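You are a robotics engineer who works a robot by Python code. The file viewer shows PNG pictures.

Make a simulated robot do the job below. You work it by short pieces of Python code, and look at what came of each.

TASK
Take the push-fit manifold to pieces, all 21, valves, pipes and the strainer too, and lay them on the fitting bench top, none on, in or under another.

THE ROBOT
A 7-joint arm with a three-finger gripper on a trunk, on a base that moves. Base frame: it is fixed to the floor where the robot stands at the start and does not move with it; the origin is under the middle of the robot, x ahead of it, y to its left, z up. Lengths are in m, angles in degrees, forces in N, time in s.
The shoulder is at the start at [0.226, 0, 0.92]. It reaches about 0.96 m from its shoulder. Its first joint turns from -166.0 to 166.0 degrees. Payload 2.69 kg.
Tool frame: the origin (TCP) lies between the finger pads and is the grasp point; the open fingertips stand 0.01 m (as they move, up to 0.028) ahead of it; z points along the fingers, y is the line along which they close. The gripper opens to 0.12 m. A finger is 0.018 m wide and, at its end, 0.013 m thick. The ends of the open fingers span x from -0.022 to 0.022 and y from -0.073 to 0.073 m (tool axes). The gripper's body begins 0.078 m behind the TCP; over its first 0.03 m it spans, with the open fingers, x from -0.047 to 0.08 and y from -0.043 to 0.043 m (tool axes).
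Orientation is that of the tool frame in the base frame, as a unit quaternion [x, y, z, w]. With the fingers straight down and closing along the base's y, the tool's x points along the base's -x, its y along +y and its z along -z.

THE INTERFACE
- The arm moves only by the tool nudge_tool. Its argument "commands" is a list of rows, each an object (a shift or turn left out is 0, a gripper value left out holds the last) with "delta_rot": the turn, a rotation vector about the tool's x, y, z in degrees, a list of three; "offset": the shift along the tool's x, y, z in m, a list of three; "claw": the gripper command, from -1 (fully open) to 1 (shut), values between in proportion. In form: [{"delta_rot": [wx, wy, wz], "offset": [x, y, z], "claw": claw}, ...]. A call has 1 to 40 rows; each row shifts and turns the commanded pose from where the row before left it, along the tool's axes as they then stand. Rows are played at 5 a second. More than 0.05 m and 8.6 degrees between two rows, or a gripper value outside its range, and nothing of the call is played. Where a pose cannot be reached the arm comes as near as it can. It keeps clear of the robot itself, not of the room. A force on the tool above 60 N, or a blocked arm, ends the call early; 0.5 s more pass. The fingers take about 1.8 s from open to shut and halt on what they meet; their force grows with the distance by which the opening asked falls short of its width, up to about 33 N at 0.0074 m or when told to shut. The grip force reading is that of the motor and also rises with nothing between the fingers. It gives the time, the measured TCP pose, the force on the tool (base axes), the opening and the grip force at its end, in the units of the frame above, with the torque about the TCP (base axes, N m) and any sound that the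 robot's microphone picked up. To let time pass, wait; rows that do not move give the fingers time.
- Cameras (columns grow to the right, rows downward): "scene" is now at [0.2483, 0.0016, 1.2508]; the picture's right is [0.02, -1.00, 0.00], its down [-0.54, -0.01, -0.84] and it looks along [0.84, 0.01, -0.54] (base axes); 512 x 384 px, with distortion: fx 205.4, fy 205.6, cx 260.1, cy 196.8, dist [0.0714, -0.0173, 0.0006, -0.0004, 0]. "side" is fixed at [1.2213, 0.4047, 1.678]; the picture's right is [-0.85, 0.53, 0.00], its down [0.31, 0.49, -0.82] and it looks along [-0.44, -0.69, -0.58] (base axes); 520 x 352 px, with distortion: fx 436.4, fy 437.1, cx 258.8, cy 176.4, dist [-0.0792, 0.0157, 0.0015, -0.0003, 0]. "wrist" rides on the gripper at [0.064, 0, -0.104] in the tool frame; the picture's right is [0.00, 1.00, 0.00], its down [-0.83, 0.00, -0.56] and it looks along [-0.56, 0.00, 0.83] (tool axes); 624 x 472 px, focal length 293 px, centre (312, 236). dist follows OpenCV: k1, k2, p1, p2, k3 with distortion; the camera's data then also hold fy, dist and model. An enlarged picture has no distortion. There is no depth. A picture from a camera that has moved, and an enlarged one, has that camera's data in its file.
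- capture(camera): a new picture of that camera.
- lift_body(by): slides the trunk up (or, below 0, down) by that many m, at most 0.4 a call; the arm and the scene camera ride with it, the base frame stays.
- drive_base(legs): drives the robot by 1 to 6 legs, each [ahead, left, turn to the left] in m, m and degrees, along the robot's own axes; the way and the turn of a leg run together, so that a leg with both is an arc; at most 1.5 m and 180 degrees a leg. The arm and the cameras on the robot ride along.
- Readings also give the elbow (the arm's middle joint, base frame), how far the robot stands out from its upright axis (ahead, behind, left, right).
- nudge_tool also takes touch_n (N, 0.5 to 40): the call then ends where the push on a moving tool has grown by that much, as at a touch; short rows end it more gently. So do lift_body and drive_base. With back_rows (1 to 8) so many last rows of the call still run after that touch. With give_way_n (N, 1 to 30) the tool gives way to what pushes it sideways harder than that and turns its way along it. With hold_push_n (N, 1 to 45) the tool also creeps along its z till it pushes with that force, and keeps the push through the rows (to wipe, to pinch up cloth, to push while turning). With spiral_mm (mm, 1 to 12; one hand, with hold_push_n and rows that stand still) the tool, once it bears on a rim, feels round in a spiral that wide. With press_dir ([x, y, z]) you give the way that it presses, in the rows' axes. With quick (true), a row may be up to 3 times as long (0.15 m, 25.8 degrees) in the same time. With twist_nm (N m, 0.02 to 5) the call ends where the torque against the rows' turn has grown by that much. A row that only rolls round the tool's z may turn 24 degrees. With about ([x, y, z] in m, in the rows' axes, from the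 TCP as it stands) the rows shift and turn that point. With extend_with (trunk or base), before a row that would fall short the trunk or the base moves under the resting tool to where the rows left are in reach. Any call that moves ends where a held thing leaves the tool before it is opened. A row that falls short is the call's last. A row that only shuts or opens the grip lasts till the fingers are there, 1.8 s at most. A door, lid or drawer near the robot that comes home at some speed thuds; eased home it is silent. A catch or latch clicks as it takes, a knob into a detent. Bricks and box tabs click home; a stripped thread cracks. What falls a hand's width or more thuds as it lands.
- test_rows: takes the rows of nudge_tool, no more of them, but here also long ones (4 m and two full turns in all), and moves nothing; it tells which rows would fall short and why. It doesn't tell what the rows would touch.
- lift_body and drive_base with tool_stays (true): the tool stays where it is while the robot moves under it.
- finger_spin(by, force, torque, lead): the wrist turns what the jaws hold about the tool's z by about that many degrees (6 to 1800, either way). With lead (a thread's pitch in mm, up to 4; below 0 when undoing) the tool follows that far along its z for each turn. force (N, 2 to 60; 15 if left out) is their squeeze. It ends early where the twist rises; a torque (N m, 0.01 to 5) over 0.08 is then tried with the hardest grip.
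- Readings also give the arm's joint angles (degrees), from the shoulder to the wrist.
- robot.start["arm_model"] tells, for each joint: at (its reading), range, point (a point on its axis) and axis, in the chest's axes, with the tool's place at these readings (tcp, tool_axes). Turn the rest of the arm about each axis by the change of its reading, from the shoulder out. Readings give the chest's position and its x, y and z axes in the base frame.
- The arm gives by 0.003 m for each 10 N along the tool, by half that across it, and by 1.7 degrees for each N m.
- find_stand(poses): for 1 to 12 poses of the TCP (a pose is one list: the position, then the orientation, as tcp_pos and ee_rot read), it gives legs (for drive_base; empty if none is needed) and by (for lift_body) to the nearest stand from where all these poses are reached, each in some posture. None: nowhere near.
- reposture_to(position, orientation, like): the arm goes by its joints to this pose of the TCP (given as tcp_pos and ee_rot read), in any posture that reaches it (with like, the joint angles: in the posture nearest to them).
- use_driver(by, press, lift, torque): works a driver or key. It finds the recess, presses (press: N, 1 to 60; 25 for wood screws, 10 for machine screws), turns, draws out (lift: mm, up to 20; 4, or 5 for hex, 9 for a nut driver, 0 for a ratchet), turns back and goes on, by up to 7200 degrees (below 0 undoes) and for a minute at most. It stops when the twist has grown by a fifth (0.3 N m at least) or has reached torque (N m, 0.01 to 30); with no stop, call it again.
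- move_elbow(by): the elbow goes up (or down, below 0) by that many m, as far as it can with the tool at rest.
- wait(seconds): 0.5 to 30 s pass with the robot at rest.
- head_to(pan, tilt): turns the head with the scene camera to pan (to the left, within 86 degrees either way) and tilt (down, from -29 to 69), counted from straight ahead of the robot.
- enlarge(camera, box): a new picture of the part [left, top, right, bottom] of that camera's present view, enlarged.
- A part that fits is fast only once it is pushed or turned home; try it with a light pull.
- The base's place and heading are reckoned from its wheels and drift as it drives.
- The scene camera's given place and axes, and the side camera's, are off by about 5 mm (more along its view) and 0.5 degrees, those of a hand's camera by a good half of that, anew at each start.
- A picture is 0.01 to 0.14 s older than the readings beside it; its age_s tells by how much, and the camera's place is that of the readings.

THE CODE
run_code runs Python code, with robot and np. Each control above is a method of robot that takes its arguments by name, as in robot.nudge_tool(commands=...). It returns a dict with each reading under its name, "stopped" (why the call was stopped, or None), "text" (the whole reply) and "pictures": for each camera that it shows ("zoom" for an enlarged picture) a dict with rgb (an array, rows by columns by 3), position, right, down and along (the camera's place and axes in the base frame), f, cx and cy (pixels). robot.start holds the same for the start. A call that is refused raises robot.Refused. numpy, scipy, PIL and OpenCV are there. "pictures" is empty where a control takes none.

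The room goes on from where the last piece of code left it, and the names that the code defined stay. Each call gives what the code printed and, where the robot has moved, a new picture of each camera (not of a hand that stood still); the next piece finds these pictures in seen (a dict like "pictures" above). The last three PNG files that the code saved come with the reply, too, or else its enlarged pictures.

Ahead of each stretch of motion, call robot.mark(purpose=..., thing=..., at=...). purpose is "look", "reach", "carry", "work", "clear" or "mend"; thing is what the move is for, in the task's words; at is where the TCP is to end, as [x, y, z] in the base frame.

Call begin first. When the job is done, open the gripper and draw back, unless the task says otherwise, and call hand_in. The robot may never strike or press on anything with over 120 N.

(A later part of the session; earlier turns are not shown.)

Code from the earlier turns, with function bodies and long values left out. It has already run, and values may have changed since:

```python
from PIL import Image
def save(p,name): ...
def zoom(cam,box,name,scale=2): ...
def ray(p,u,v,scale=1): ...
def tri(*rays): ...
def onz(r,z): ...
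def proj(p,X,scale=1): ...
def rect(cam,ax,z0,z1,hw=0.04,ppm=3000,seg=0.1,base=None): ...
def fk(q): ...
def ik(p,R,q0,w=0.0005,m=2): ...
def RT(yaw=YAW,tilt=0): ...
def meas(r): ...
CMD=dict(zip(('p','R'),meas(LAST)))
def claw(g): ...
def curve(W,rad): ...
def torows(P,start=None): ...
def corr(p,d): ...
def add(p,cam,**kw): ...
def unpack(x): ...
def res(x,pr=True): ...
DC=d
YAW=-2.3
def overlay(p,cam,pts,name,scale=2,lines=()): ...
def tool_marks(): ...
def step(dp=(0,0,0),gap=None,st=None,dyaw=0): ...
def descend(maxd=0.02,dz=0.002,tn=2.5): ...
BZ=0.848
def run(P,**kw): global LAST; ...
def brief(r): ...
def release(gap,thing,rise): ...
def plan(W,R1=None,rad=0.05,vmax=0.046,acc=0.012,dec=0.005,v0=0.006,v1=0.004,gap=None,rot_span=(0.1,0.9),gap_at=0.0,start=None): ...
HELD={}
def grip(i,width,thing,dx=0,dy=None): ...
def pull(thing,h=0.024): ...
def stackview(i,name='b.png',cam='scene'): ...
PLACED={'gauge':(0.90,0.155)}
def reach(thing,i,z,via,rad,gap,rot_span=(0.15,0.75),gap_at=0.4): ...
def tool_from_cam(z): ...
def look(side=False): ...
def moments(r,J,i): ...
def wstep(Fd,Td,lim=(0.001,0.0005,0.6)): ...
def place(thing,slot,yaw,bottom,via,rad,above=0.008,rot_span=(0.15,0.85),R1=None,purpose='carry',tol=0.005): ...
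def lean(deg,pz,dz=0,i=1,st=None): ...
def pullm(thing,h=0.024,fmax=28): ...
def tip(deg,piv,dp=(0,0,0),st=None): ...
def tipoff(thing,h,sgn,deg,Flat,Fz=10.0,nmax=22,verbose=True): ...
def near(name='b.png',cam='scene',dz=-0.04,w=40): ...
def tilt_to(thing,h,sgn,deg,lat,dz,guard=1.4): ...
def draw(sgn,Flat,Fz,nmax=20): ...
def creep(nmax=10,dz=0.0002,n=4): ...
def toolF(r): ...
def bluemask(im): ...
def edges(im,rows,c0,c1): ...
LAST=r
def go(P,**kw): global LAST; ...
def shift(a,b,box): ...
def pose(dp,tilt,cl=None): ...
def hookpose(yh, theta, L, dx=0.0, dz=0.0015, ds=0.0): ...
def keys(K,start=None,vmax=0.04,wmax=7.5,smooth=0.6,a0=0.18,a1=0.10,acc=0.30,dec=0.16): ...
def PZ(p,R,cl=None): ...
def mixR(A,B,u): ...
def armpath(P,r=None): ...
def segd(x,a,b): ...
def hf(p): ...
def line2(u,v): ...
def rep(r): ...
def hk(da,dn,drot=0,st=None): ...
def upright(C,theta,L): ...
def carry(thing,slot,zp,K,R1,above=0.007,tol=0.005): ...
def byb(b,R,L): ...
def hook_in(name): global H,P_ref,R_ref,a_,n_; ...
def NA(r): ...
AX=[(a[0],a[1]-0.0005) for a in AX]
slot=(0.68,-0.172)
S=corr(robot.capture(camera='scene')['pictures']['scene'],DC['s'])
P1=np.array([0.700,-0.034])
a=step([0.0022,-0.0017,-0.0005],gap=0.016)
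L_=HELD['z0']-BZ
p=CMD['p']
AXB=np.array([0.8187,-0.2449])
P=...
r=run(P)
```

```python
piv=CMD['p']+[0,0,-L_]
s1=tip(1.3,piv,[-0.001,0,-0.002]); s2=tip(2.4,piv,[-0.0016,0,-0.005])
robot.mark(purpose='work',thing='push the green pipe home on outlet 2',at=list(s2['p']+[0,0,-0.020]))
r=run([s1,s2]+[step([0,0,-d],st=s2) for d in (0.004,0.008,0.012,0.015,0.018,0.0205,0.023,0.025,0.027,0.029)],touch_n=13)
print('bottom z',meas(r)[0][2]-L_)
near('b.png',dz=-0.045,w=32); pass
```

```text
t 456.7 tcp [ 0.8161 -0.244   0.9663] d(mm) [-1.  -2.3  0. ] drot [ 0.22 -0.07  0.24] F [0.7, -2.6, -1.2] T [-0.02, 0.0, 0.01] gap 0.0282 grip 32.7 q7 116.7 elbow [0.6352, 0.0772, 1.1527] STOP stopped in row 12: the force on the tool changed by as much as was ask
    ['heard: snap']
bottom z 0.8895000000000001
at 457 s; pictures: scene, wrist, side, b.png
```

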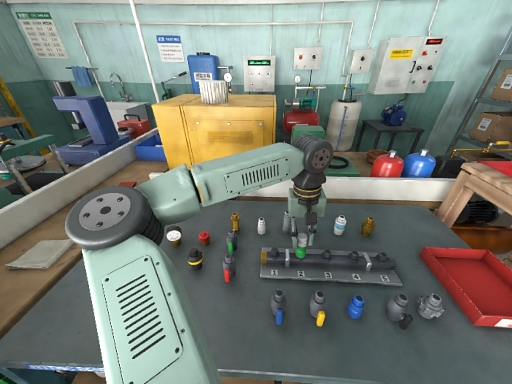

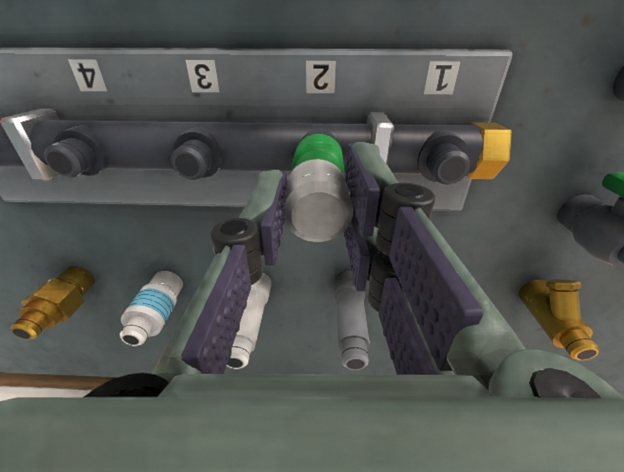

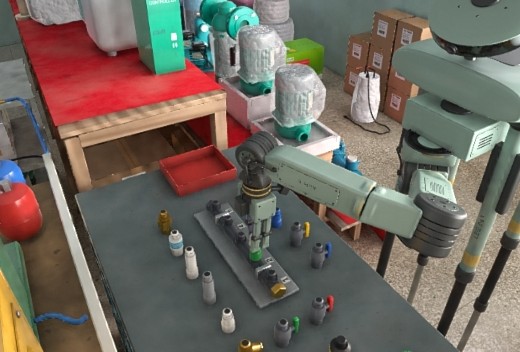

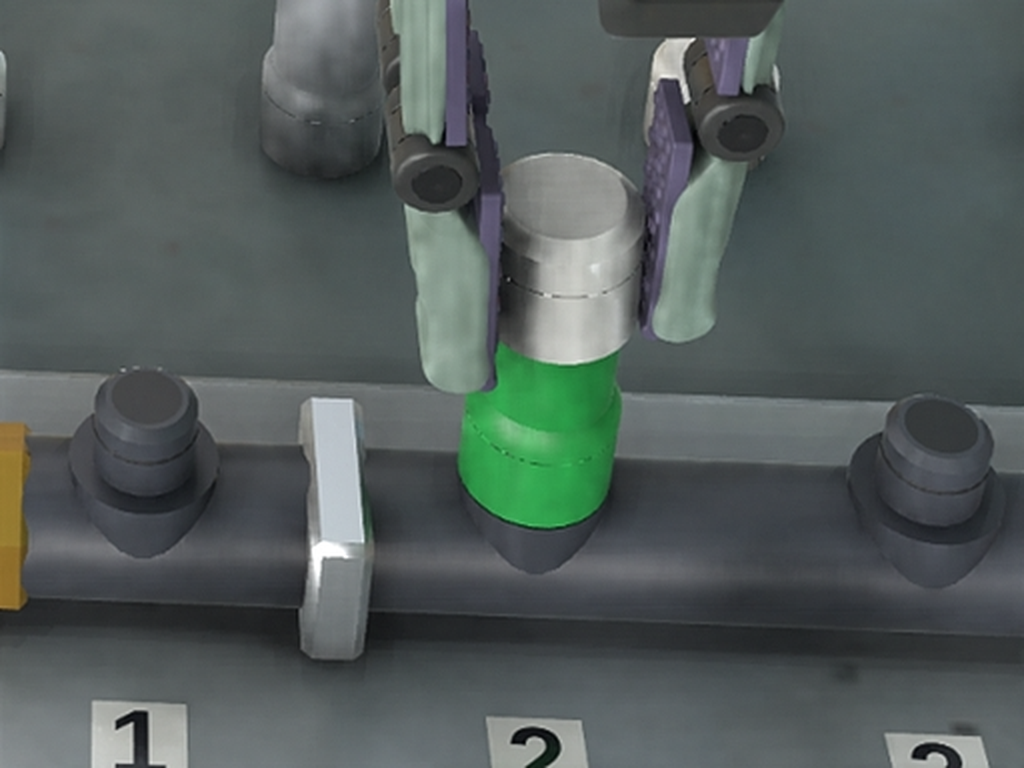

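```python
CMD['p']=meas(LAST)[0].copy()
r=tilt_to('cap',0.030,+1,19.5,0.002,0.002,guard=1.3)
if not r['stopped'] and 'heard' not in r['text'] and abs(r['contact_force'][1])<22: r=draw(+1,12.5,9.3,nmax=18)
near('b.png',dz=-0.035,w=32); pass
```

```text
t 458.4 tcp [ 0.8175 -0.237   0.9688] d(mm) [ 1.4 -5.6 -1.2] drot [ 1.5  -0.06 -0.02] F [1.8, -15.7, -7.1] T [0.64, -0.01, 0.08] gap 0.0282 grip 33.5 q7 122.2 elbow [0.6093, 0.1277, 1.0927] 
[ 0.8175 -0.2368  0.9693] [2.2, -13.3, -5.9] 0.35 ax 10.3 []
[ 0.8174 -0.2369  0.9681] [-1.8, -10.8, -6.0] 0.27 ax 9.5 []
[ 0.8175 -0.2369  0.9685] [1.6, -10.4, -9.0] 0.22 ax 12.1 []
[ 0.8174 -0.2367  0.9687] [0.3, -9.4, -7.4] 0.17 ax 10.3 []
[ 0.8172 -0.2355  0.9703] [0.2, -12.3, -6.0] 0.01 ax 10.1 []
[ 0.8171 -0.2352  0.9699] [1.5, -12.6, -7.4] 0.01 ax 11.5 []
[ 0.8169 -0.2344  0.9699] [1.8, -12.6, -7.9] -0.19 ax 12.1 []
[ 0.8177 -0.2346  0.9706] [2.1, -11.3, -5.7] -0.22 ax 9.5 []
[ 0.8177 -0.2344  0.9711] [1.4, -11.7, -5.1] -0.18 ax 9.1 []
[ 0.8172 -0.2336  0.9751] [-1.3, -9.5, -1.0] -0.27 ax 4.5 ['heard: pop']
at 462 s; pictures: scene, wrist, side, b.png
```

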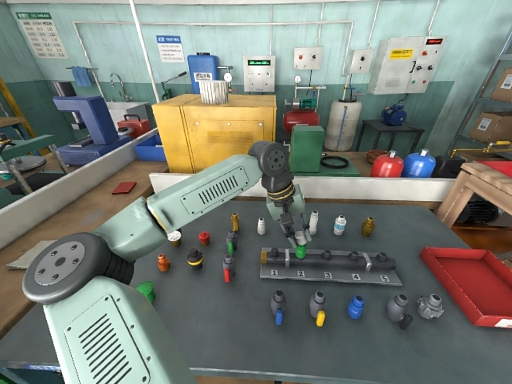

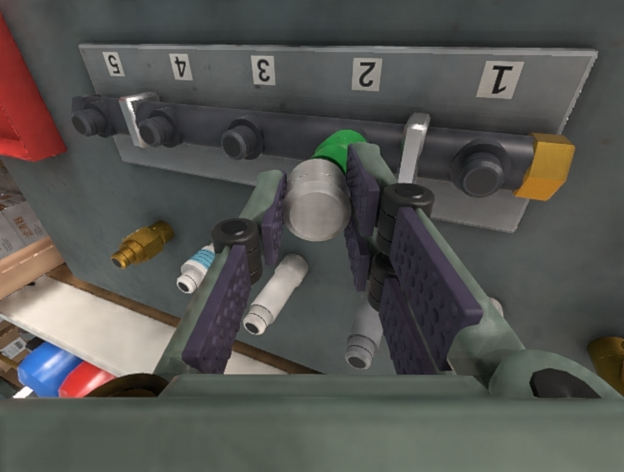

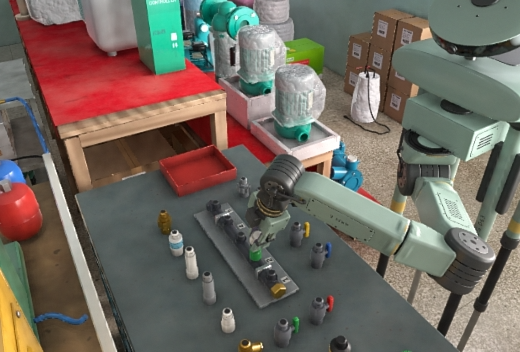

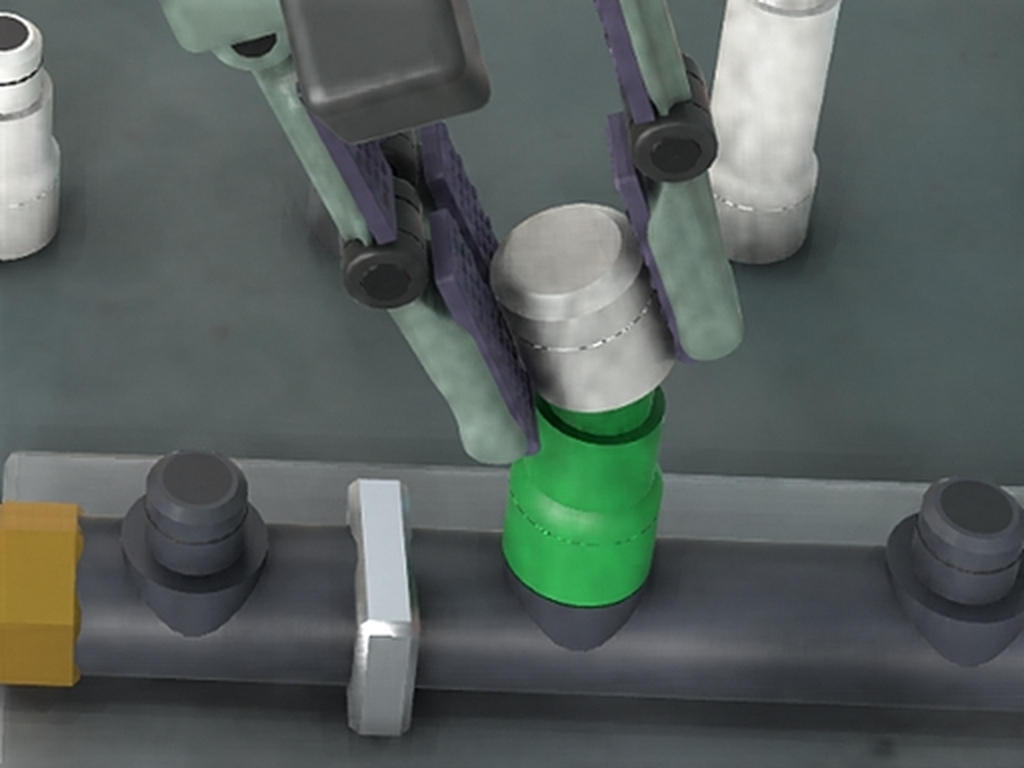

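```python
robot.mark(purpose='work',thing='lift the cap off the pipe',at=list(CMD['p']+[0,-0.004,0.013]))
r=run([step([0,-0.003,0.002]),step([0,-0.004,0.007]),step([0,-0.004,0.013])])
assert abs(r['contact_force'][1])<5 and r['contact_force'][2]>-4
p=CMD['p']; slot=(0.70,0.005)
r=place('cap',slot,YAW,0.895,[p+[0,0.002,0.012],[0.72,-0.10,0.995],[*slot,0.985]],[0.007,0.04,0.05],rot_span=(0.08,0.65))
near('a.png',cam='side',dz=-0.01,w=30); pass
```

```text
t 463.1 tcp [ 0.8178 -0.2336  0.9887] d(mm) [ 0.8  1.1 -0.3] drot [ 0.34 -0.01  0.09] F [0.3, 0.5, -0.5] T [0.04, 0.02, -0.03] gap 0.0282 grip 33.2 q7 122.6 elbow [0.6091, 0.1295, 1.1006] 
t 466.0 tcp [0.6995 0.0062 0.8869] d(mm) [-0.5  1.2  1.1] drot [0.24 0.34 0.12] F [-0.1, -0.1, 0.3] T [0.02, -0.03, 0.0] gap 0.0282 grip 32.4 q7 141.5 elbow [0.4045, 0.2137, 1.0972] 
t 467.5 tcp [0.7004 0.0069 0.8795] d(mm) [0.4 1.9 0. ] drot [0.24 0.34 0.12] F [0.3, -0.6, -0.4] T [0.01, 0.0, 0.0] gap 0.0282 grip 33.0 q7 141.3 elbow [0.4094, 0.2134, 1.0921] STOP stopped in row 5: the force on the tool changed by as much as was aske
touch height error mm 1.7
at 468 s; pictures: scene, wrist, side, a.png
```

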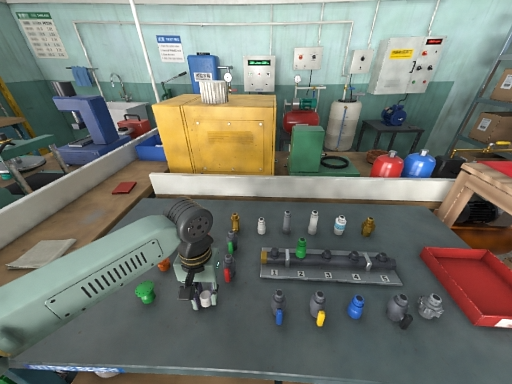

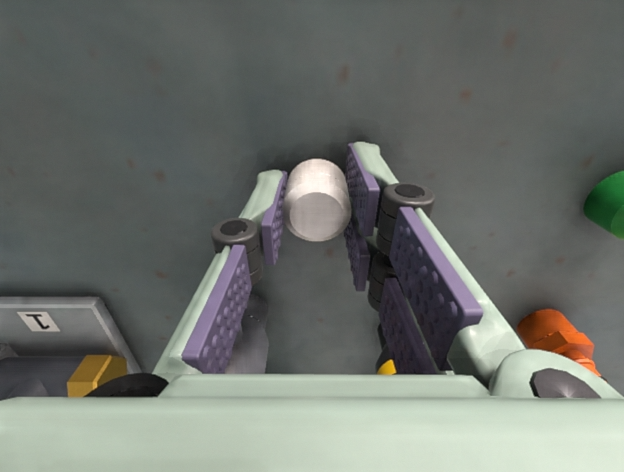

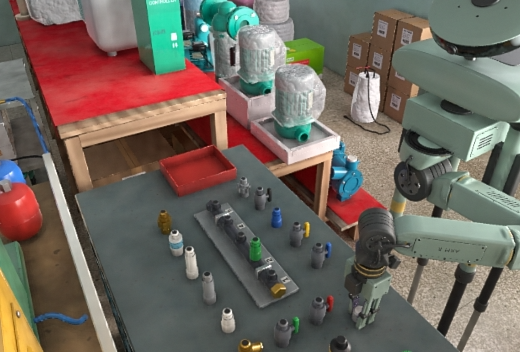

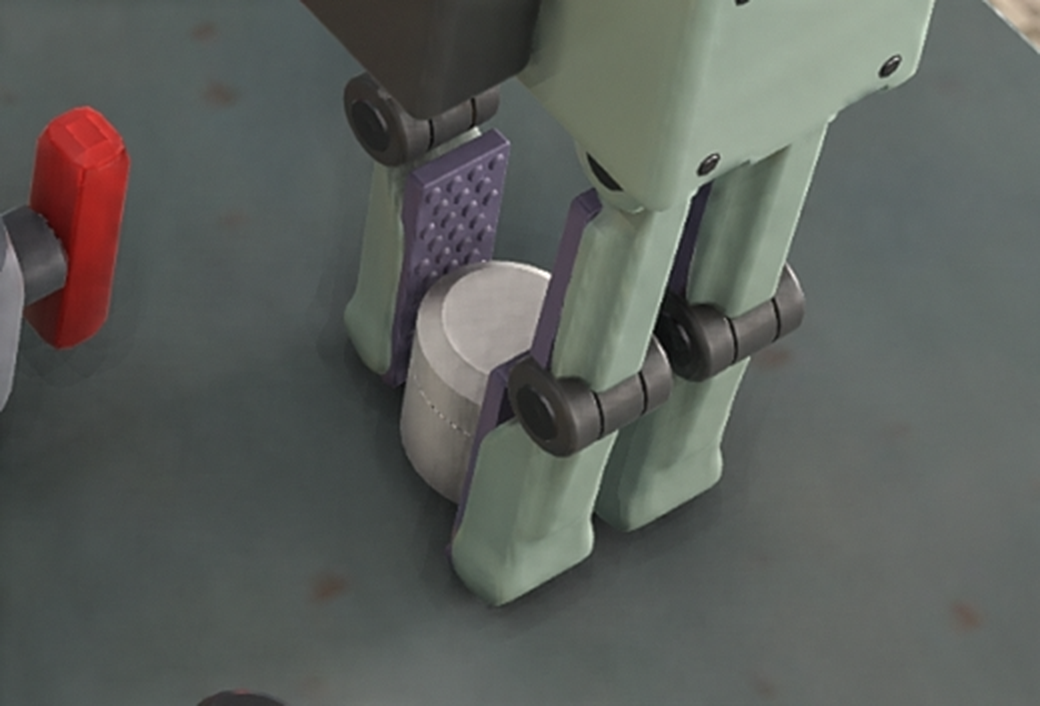

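```python
AX[1]=(0.8180,-0.2445)
release(0.041,'cap',0.08)
p=CMD['p']
r=reach('green pipe',1,0.9465,[[p[0],p[1],0.996],[*AX[1],0.996]],[0.04,0.014],0.041,gap_at=0.45)
look()
```

```text
t 468.3 tcp [0.7005 0.007  0.8795] d(mm) [0.5 2.  0. ] drot [0.24 0.34 0.12] F [0.3, 0.2, 0.0] T [-0.01, -0.01, -0.03] gap 0.0412 grip 0.0 q7 141.3 elbow [0.4094, 0.2134, 1.0921] 
    ['mean force: [-0.07, -0.32, 0.35]']
t 472.0 tcp [ 0.8201 -0.2436  0.9474] d(mm) [2.1 0.9 0.9] drot [0.01 0.34 0.12] F [0.4, 0.4, -0.2] T [-0.02, 0.02, -0.02] gap 0.0412 grip 0.1 q7 117.1 elbow [0.6391, 0.0643, 1.1653]
at 472 s; pictures: scene, wrist, side, a.png, b.png
```

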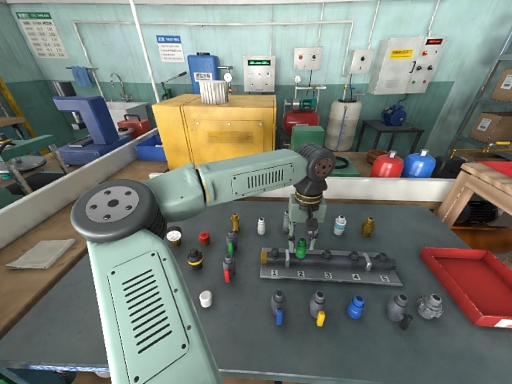

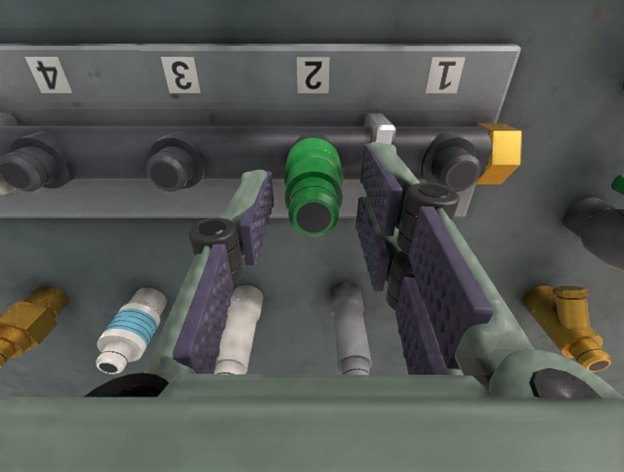

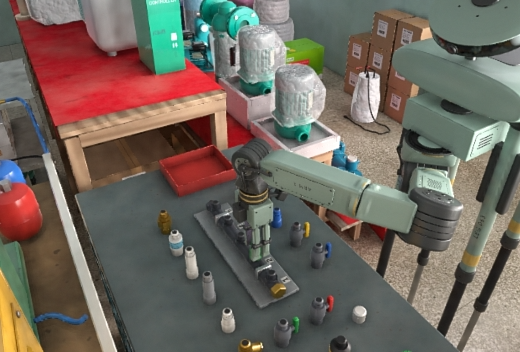

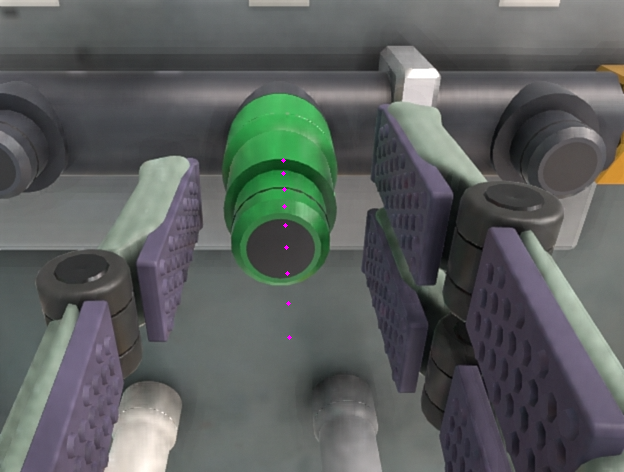

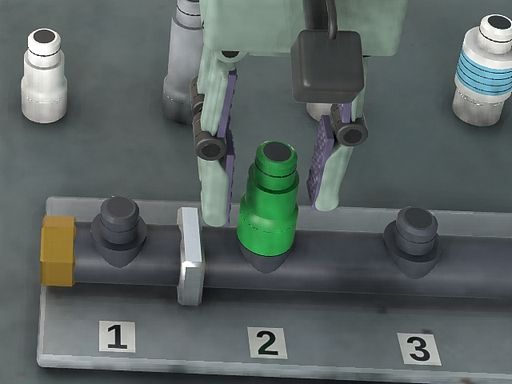

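```python
r=grip(1,0.025,'green pipe',dx=-0.0008,dy=-0.001)
assert r['grip_force']>20
r=pull('green pipe'); assert 'pop' in r['text']
p=CMD['p']; slot=(0.69,-0.085)
r=place('green pipe',slot,YAW,0.891,[[p[0],p[1],p[2]+0.025],[*slot,p[2]+0.025]],[0.015,0.04])
```

```text
t 472.9 tcp [ 0.8195 -0.2449  0.9472] d(mm) [2.3 0.6 0.7] drot [0.   0.23 0.12] F [2.3, -3.2, -0.4] T [-0.03, -0.03, 0.01] gap 0.0243 grip 31.4 q7 116.9 elbow [0.639, 0.0684, 1.1637] 
    ['mean force: [1.72, -2.96, 0.1]']
t 475.0 tcp [ 0.819  -0.2444  0.9689] d(mm) [ 1.8  1.1 -1.6] drot [0.   0.23 0.12] F [0.1, 0.0, -1.1] T [0.0, 0.01, -0.01] gap 0.0243 grip 30.7 q7 117.4 elbow [0.6366, 0.0635, 1.1742] 
    ['heard: pop']
t 477.6 tcp [ 0.6889 -0.0843  0.9105] d(mm) [-1.1  0.7 -1.7] drot [0.12 0.34 0.12] F [0.6, 0.3, -0.6] T [0.0, -0.04, -0.03] gap 0.0243 grip 31.4 q7 124.7 elbow [0.4691, 0.2015, 1.1093] 
t 479.5 tcp [ 0.6909 -0.0832  0.9034] d(mm) [0.9 1.8 0. ] drot [0.   0.23 0.12] F [-0.5, 0.3, 0.9] T [0.01, -0.03, 0.01] gap 0.0243 grip 31.1 q7 124.7 elbow [0.4684, 0.201, 1.1064] STOP stopped in row 7: the force on the tool changed by as much as was aske
touch height error mm -0.8
at 480 s; pictures: scene, wrist, side
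```

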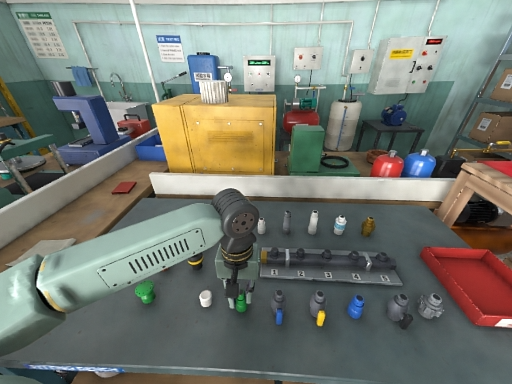

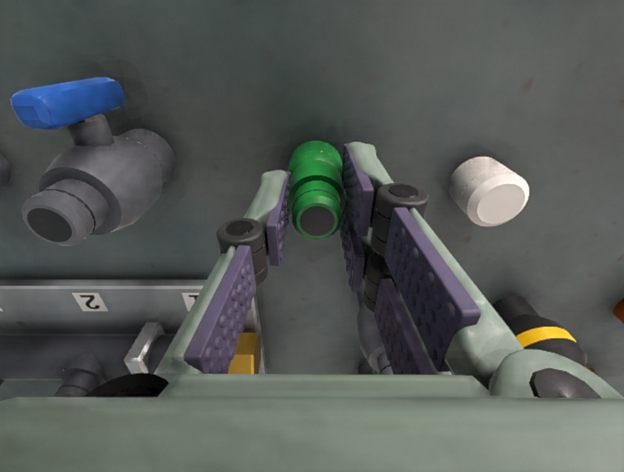

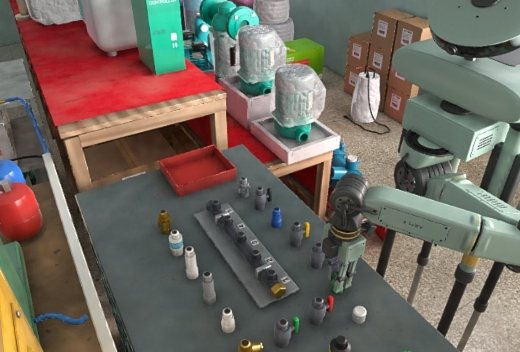

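```python
release(0.040,'green pipe',0.20)
p=CMD['p']
P=plan([[p[0],p[1],1.10]],gap=0.12,gap_at=0.45,dec=0.010)
print(robot.test_rows(commands=torows(P))['text'])
r=run(P)
zoom('scene',[120,190,460,340],'a.png',scale=3)
zoom('side',[140,140,420,352],'b.png',scale=2)
Image.fromarray(robot.capture(camera='wrist')['pictures']['wrist']['rgb']).resize((1248,944),Image.LANCZOS).save('c.png')
```

```text
t 480.5 tcp [ 0.6909 -0.0832  0.9034] d(mm) [0.9 1.8 0. ] drot [0.01 0.34 0.12] F [-0.5, 0.1, -0.9] T [0.03, -0.03, -0.02] gap 0.0398 grip 0.1 q7 124.7 elbow [0.4684, 0.201, 1.1064] 
    ['mean force: [-0.03, 0.1, 0.2]']
every row is in reach
t 482.6 tcp [ 0.6909 -0.0849  1.097 ] d(mm) [ 0.9  0.1 -3. ] drot [-0.11  0.    0.24] F [0.2, 0.5, -0.1] T [0.01, -0.02, -0.02] gap 0.1194 grip 0.0 q7 128.6 elbow [0.473, 0.1647, 1.1946]
at 483 s; pictures: scene, wrist, side, a.png, b.png, c.png
```

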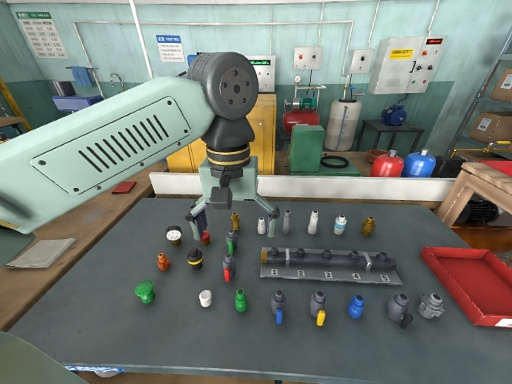

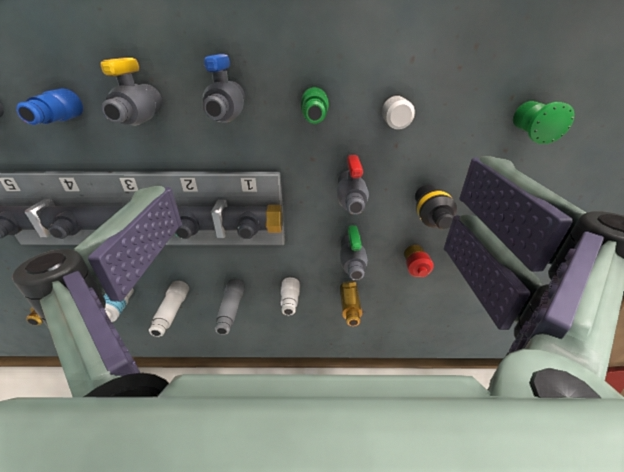

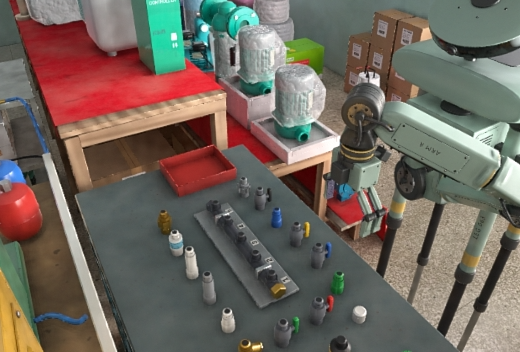

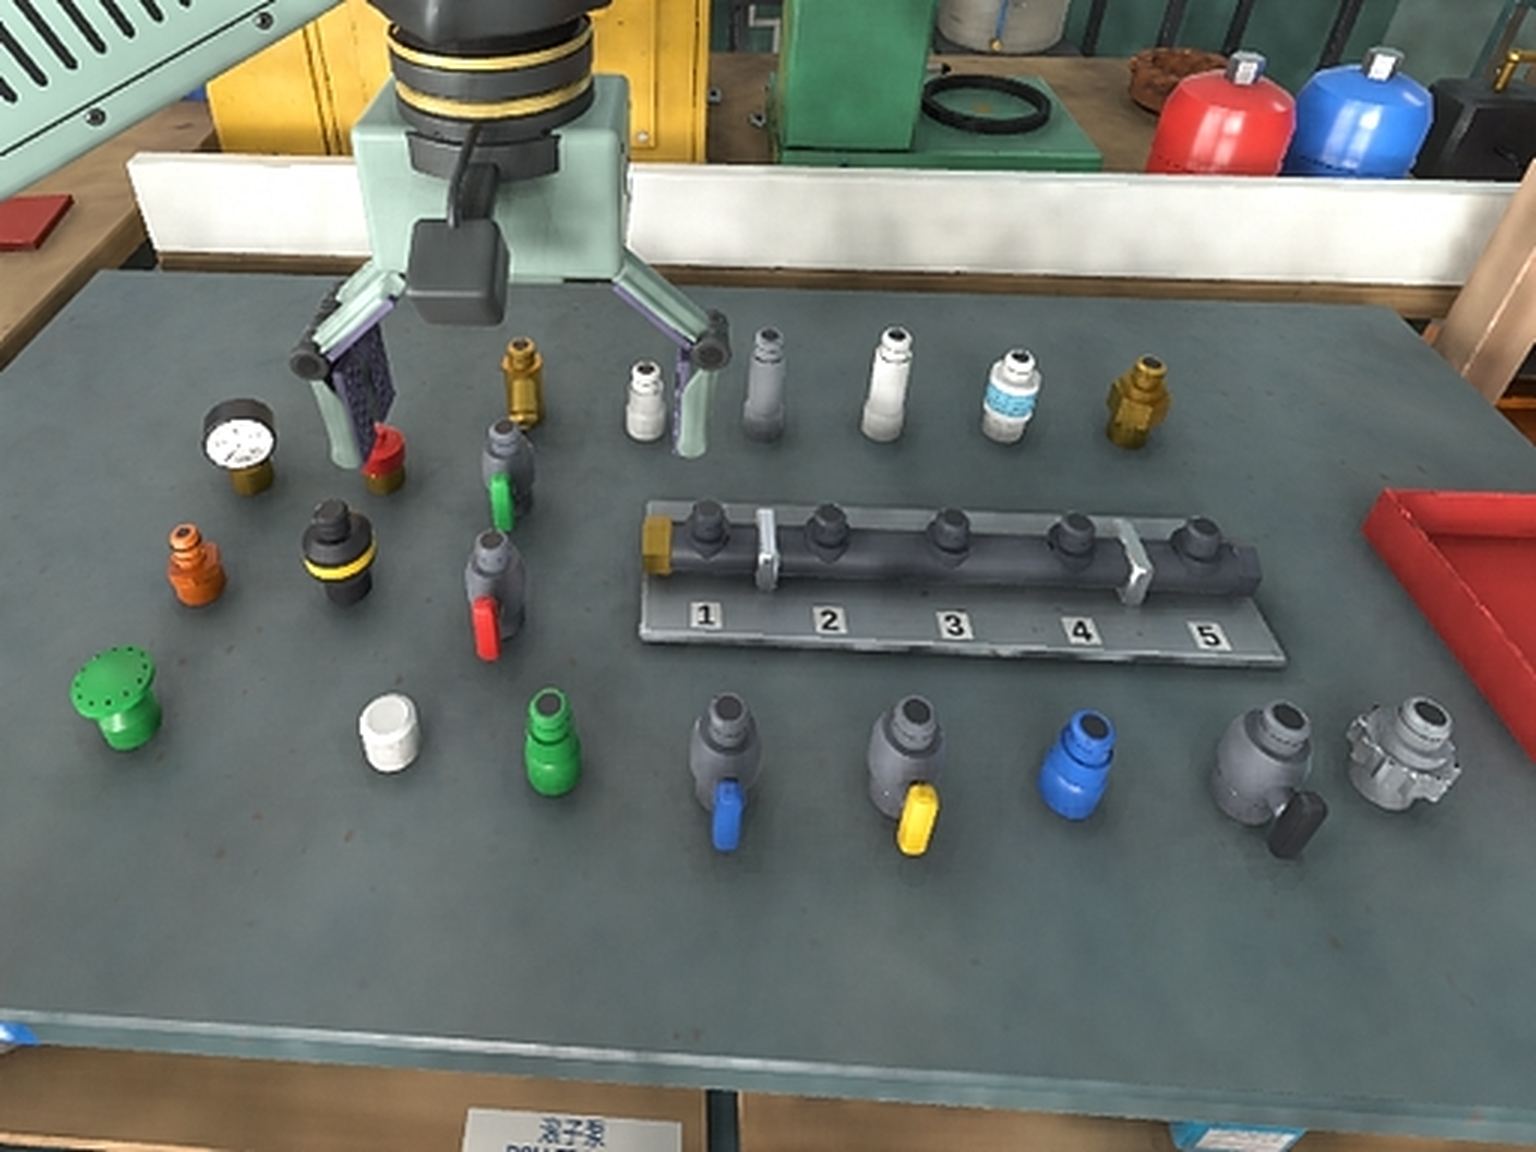

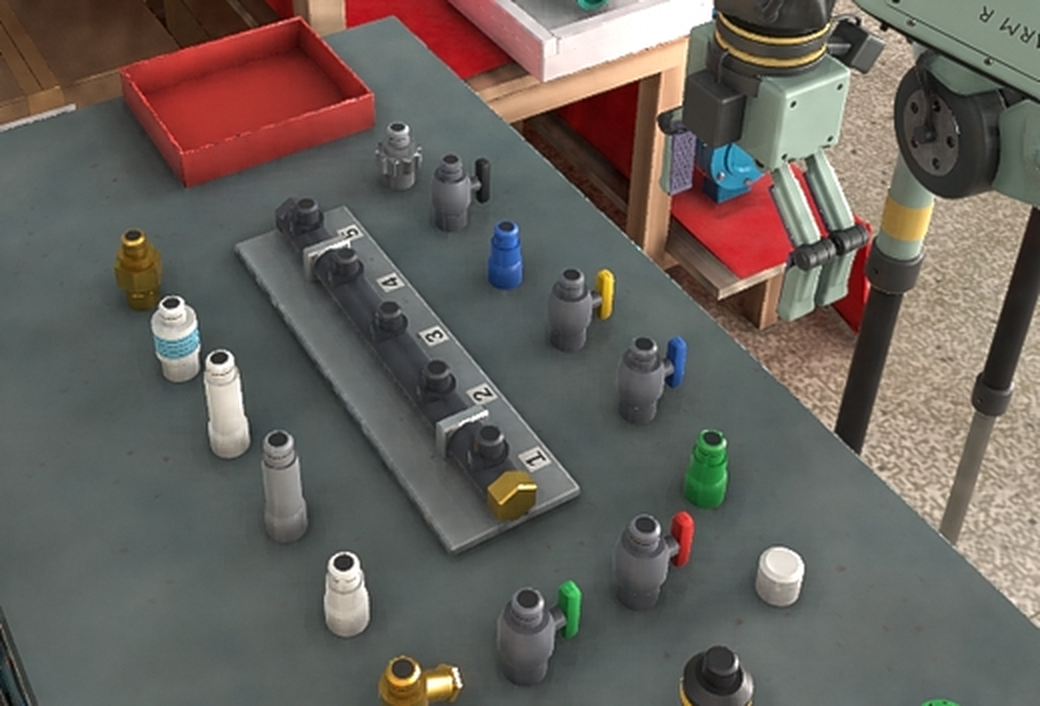

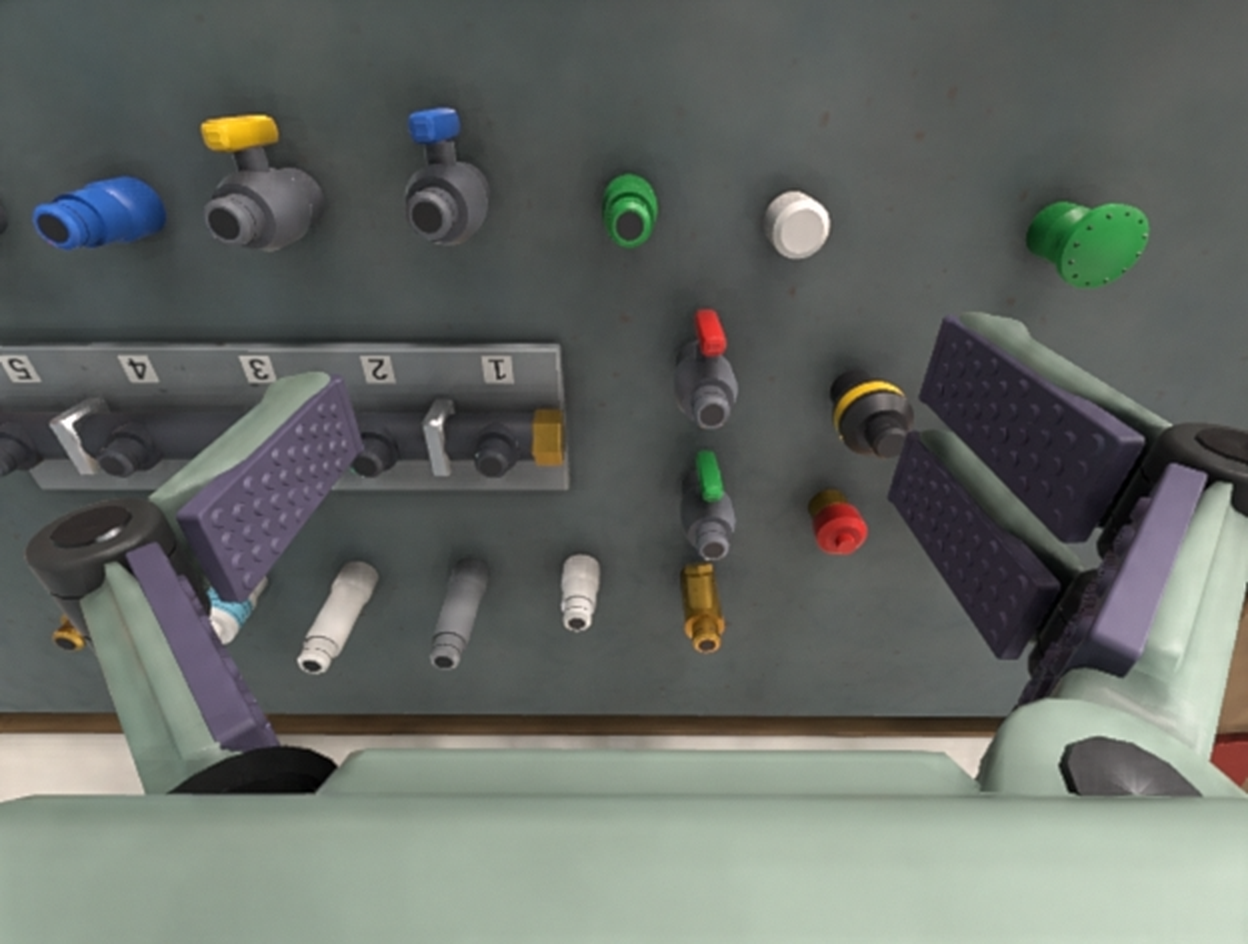

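```python
zoom('scene',[125,205,250,312],'a.png',scale=2)
zoom('scene',[250,205,450,335],'b.png',scale=2)
zoom('side',[235,255,315,315],'c.png',scale=2)
print(len([k for k in PLACED if 'with' not in k]),[k for k in PLACED if 'with' not in k])
```

```text
20 ['gauge', 'orange hose connector', 'green sprinkler head', 'red air vent', 'pressure regulator', 'strainer', 'green-handled valve', 'yellow-handled valve', 'long white pipe', 'black-handled valve', 'flow meter', 'blue pipe', 'check valve', 'grey union', 'grey pipe', 'red-handled valve', 'short white pipe', 'blue-handled valve', 'cap', 'green pipe']
at 483 s; pictures: a.png, b.png, c.png
```

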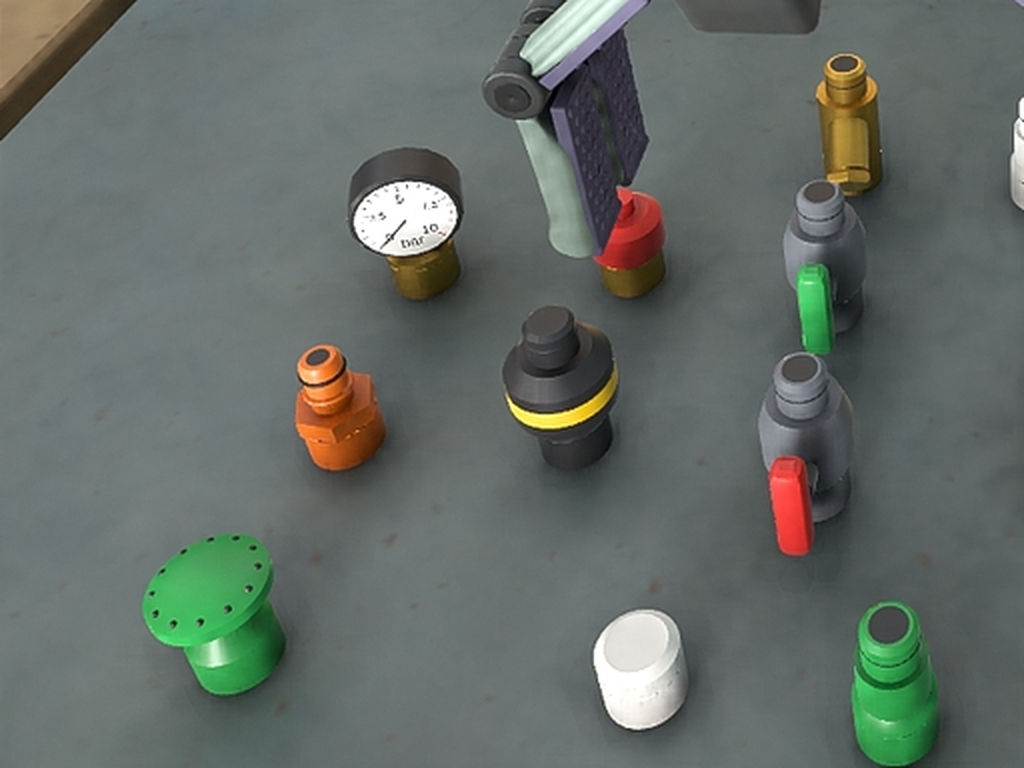

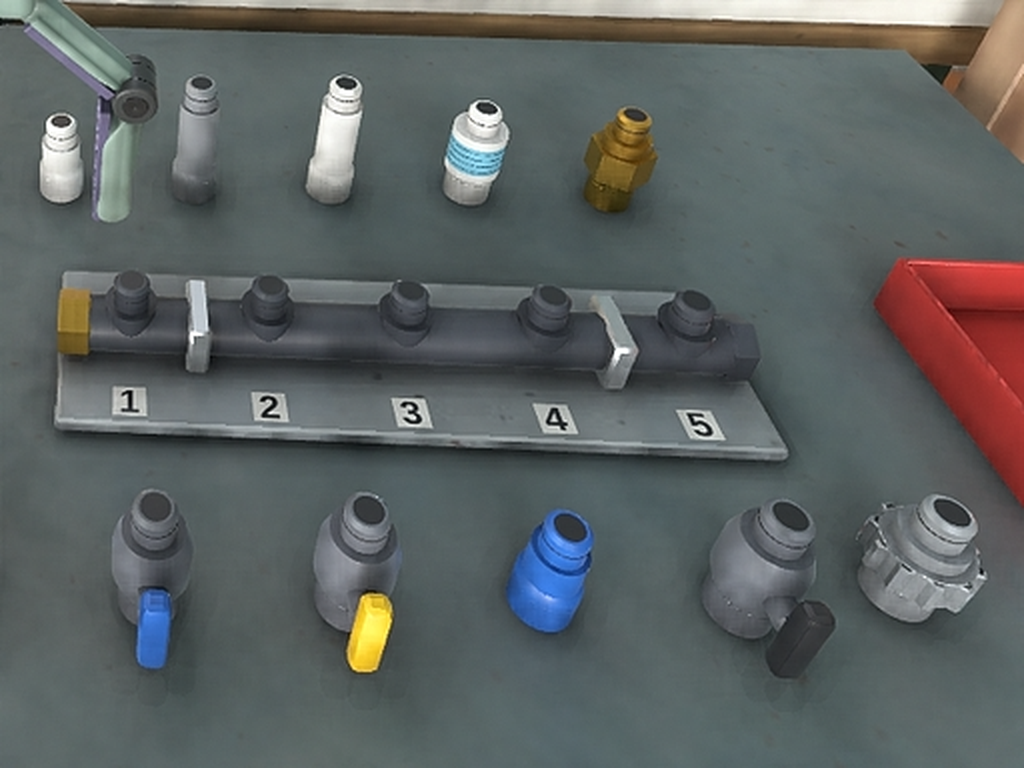

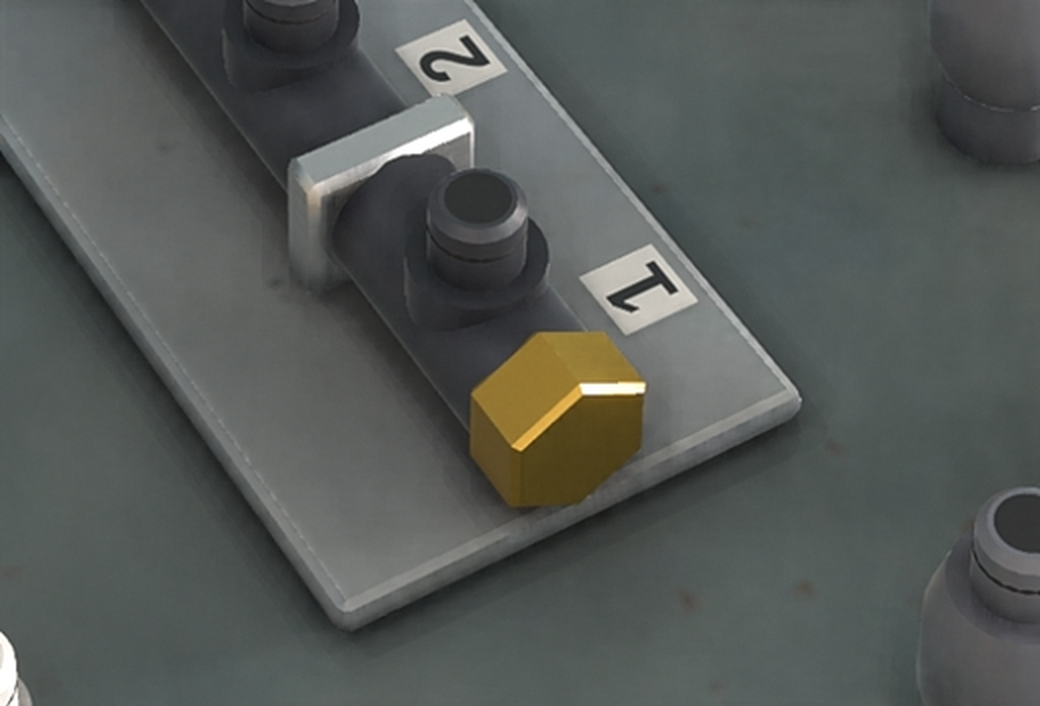

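Request:
hand_in()

```text
Handed in.
```

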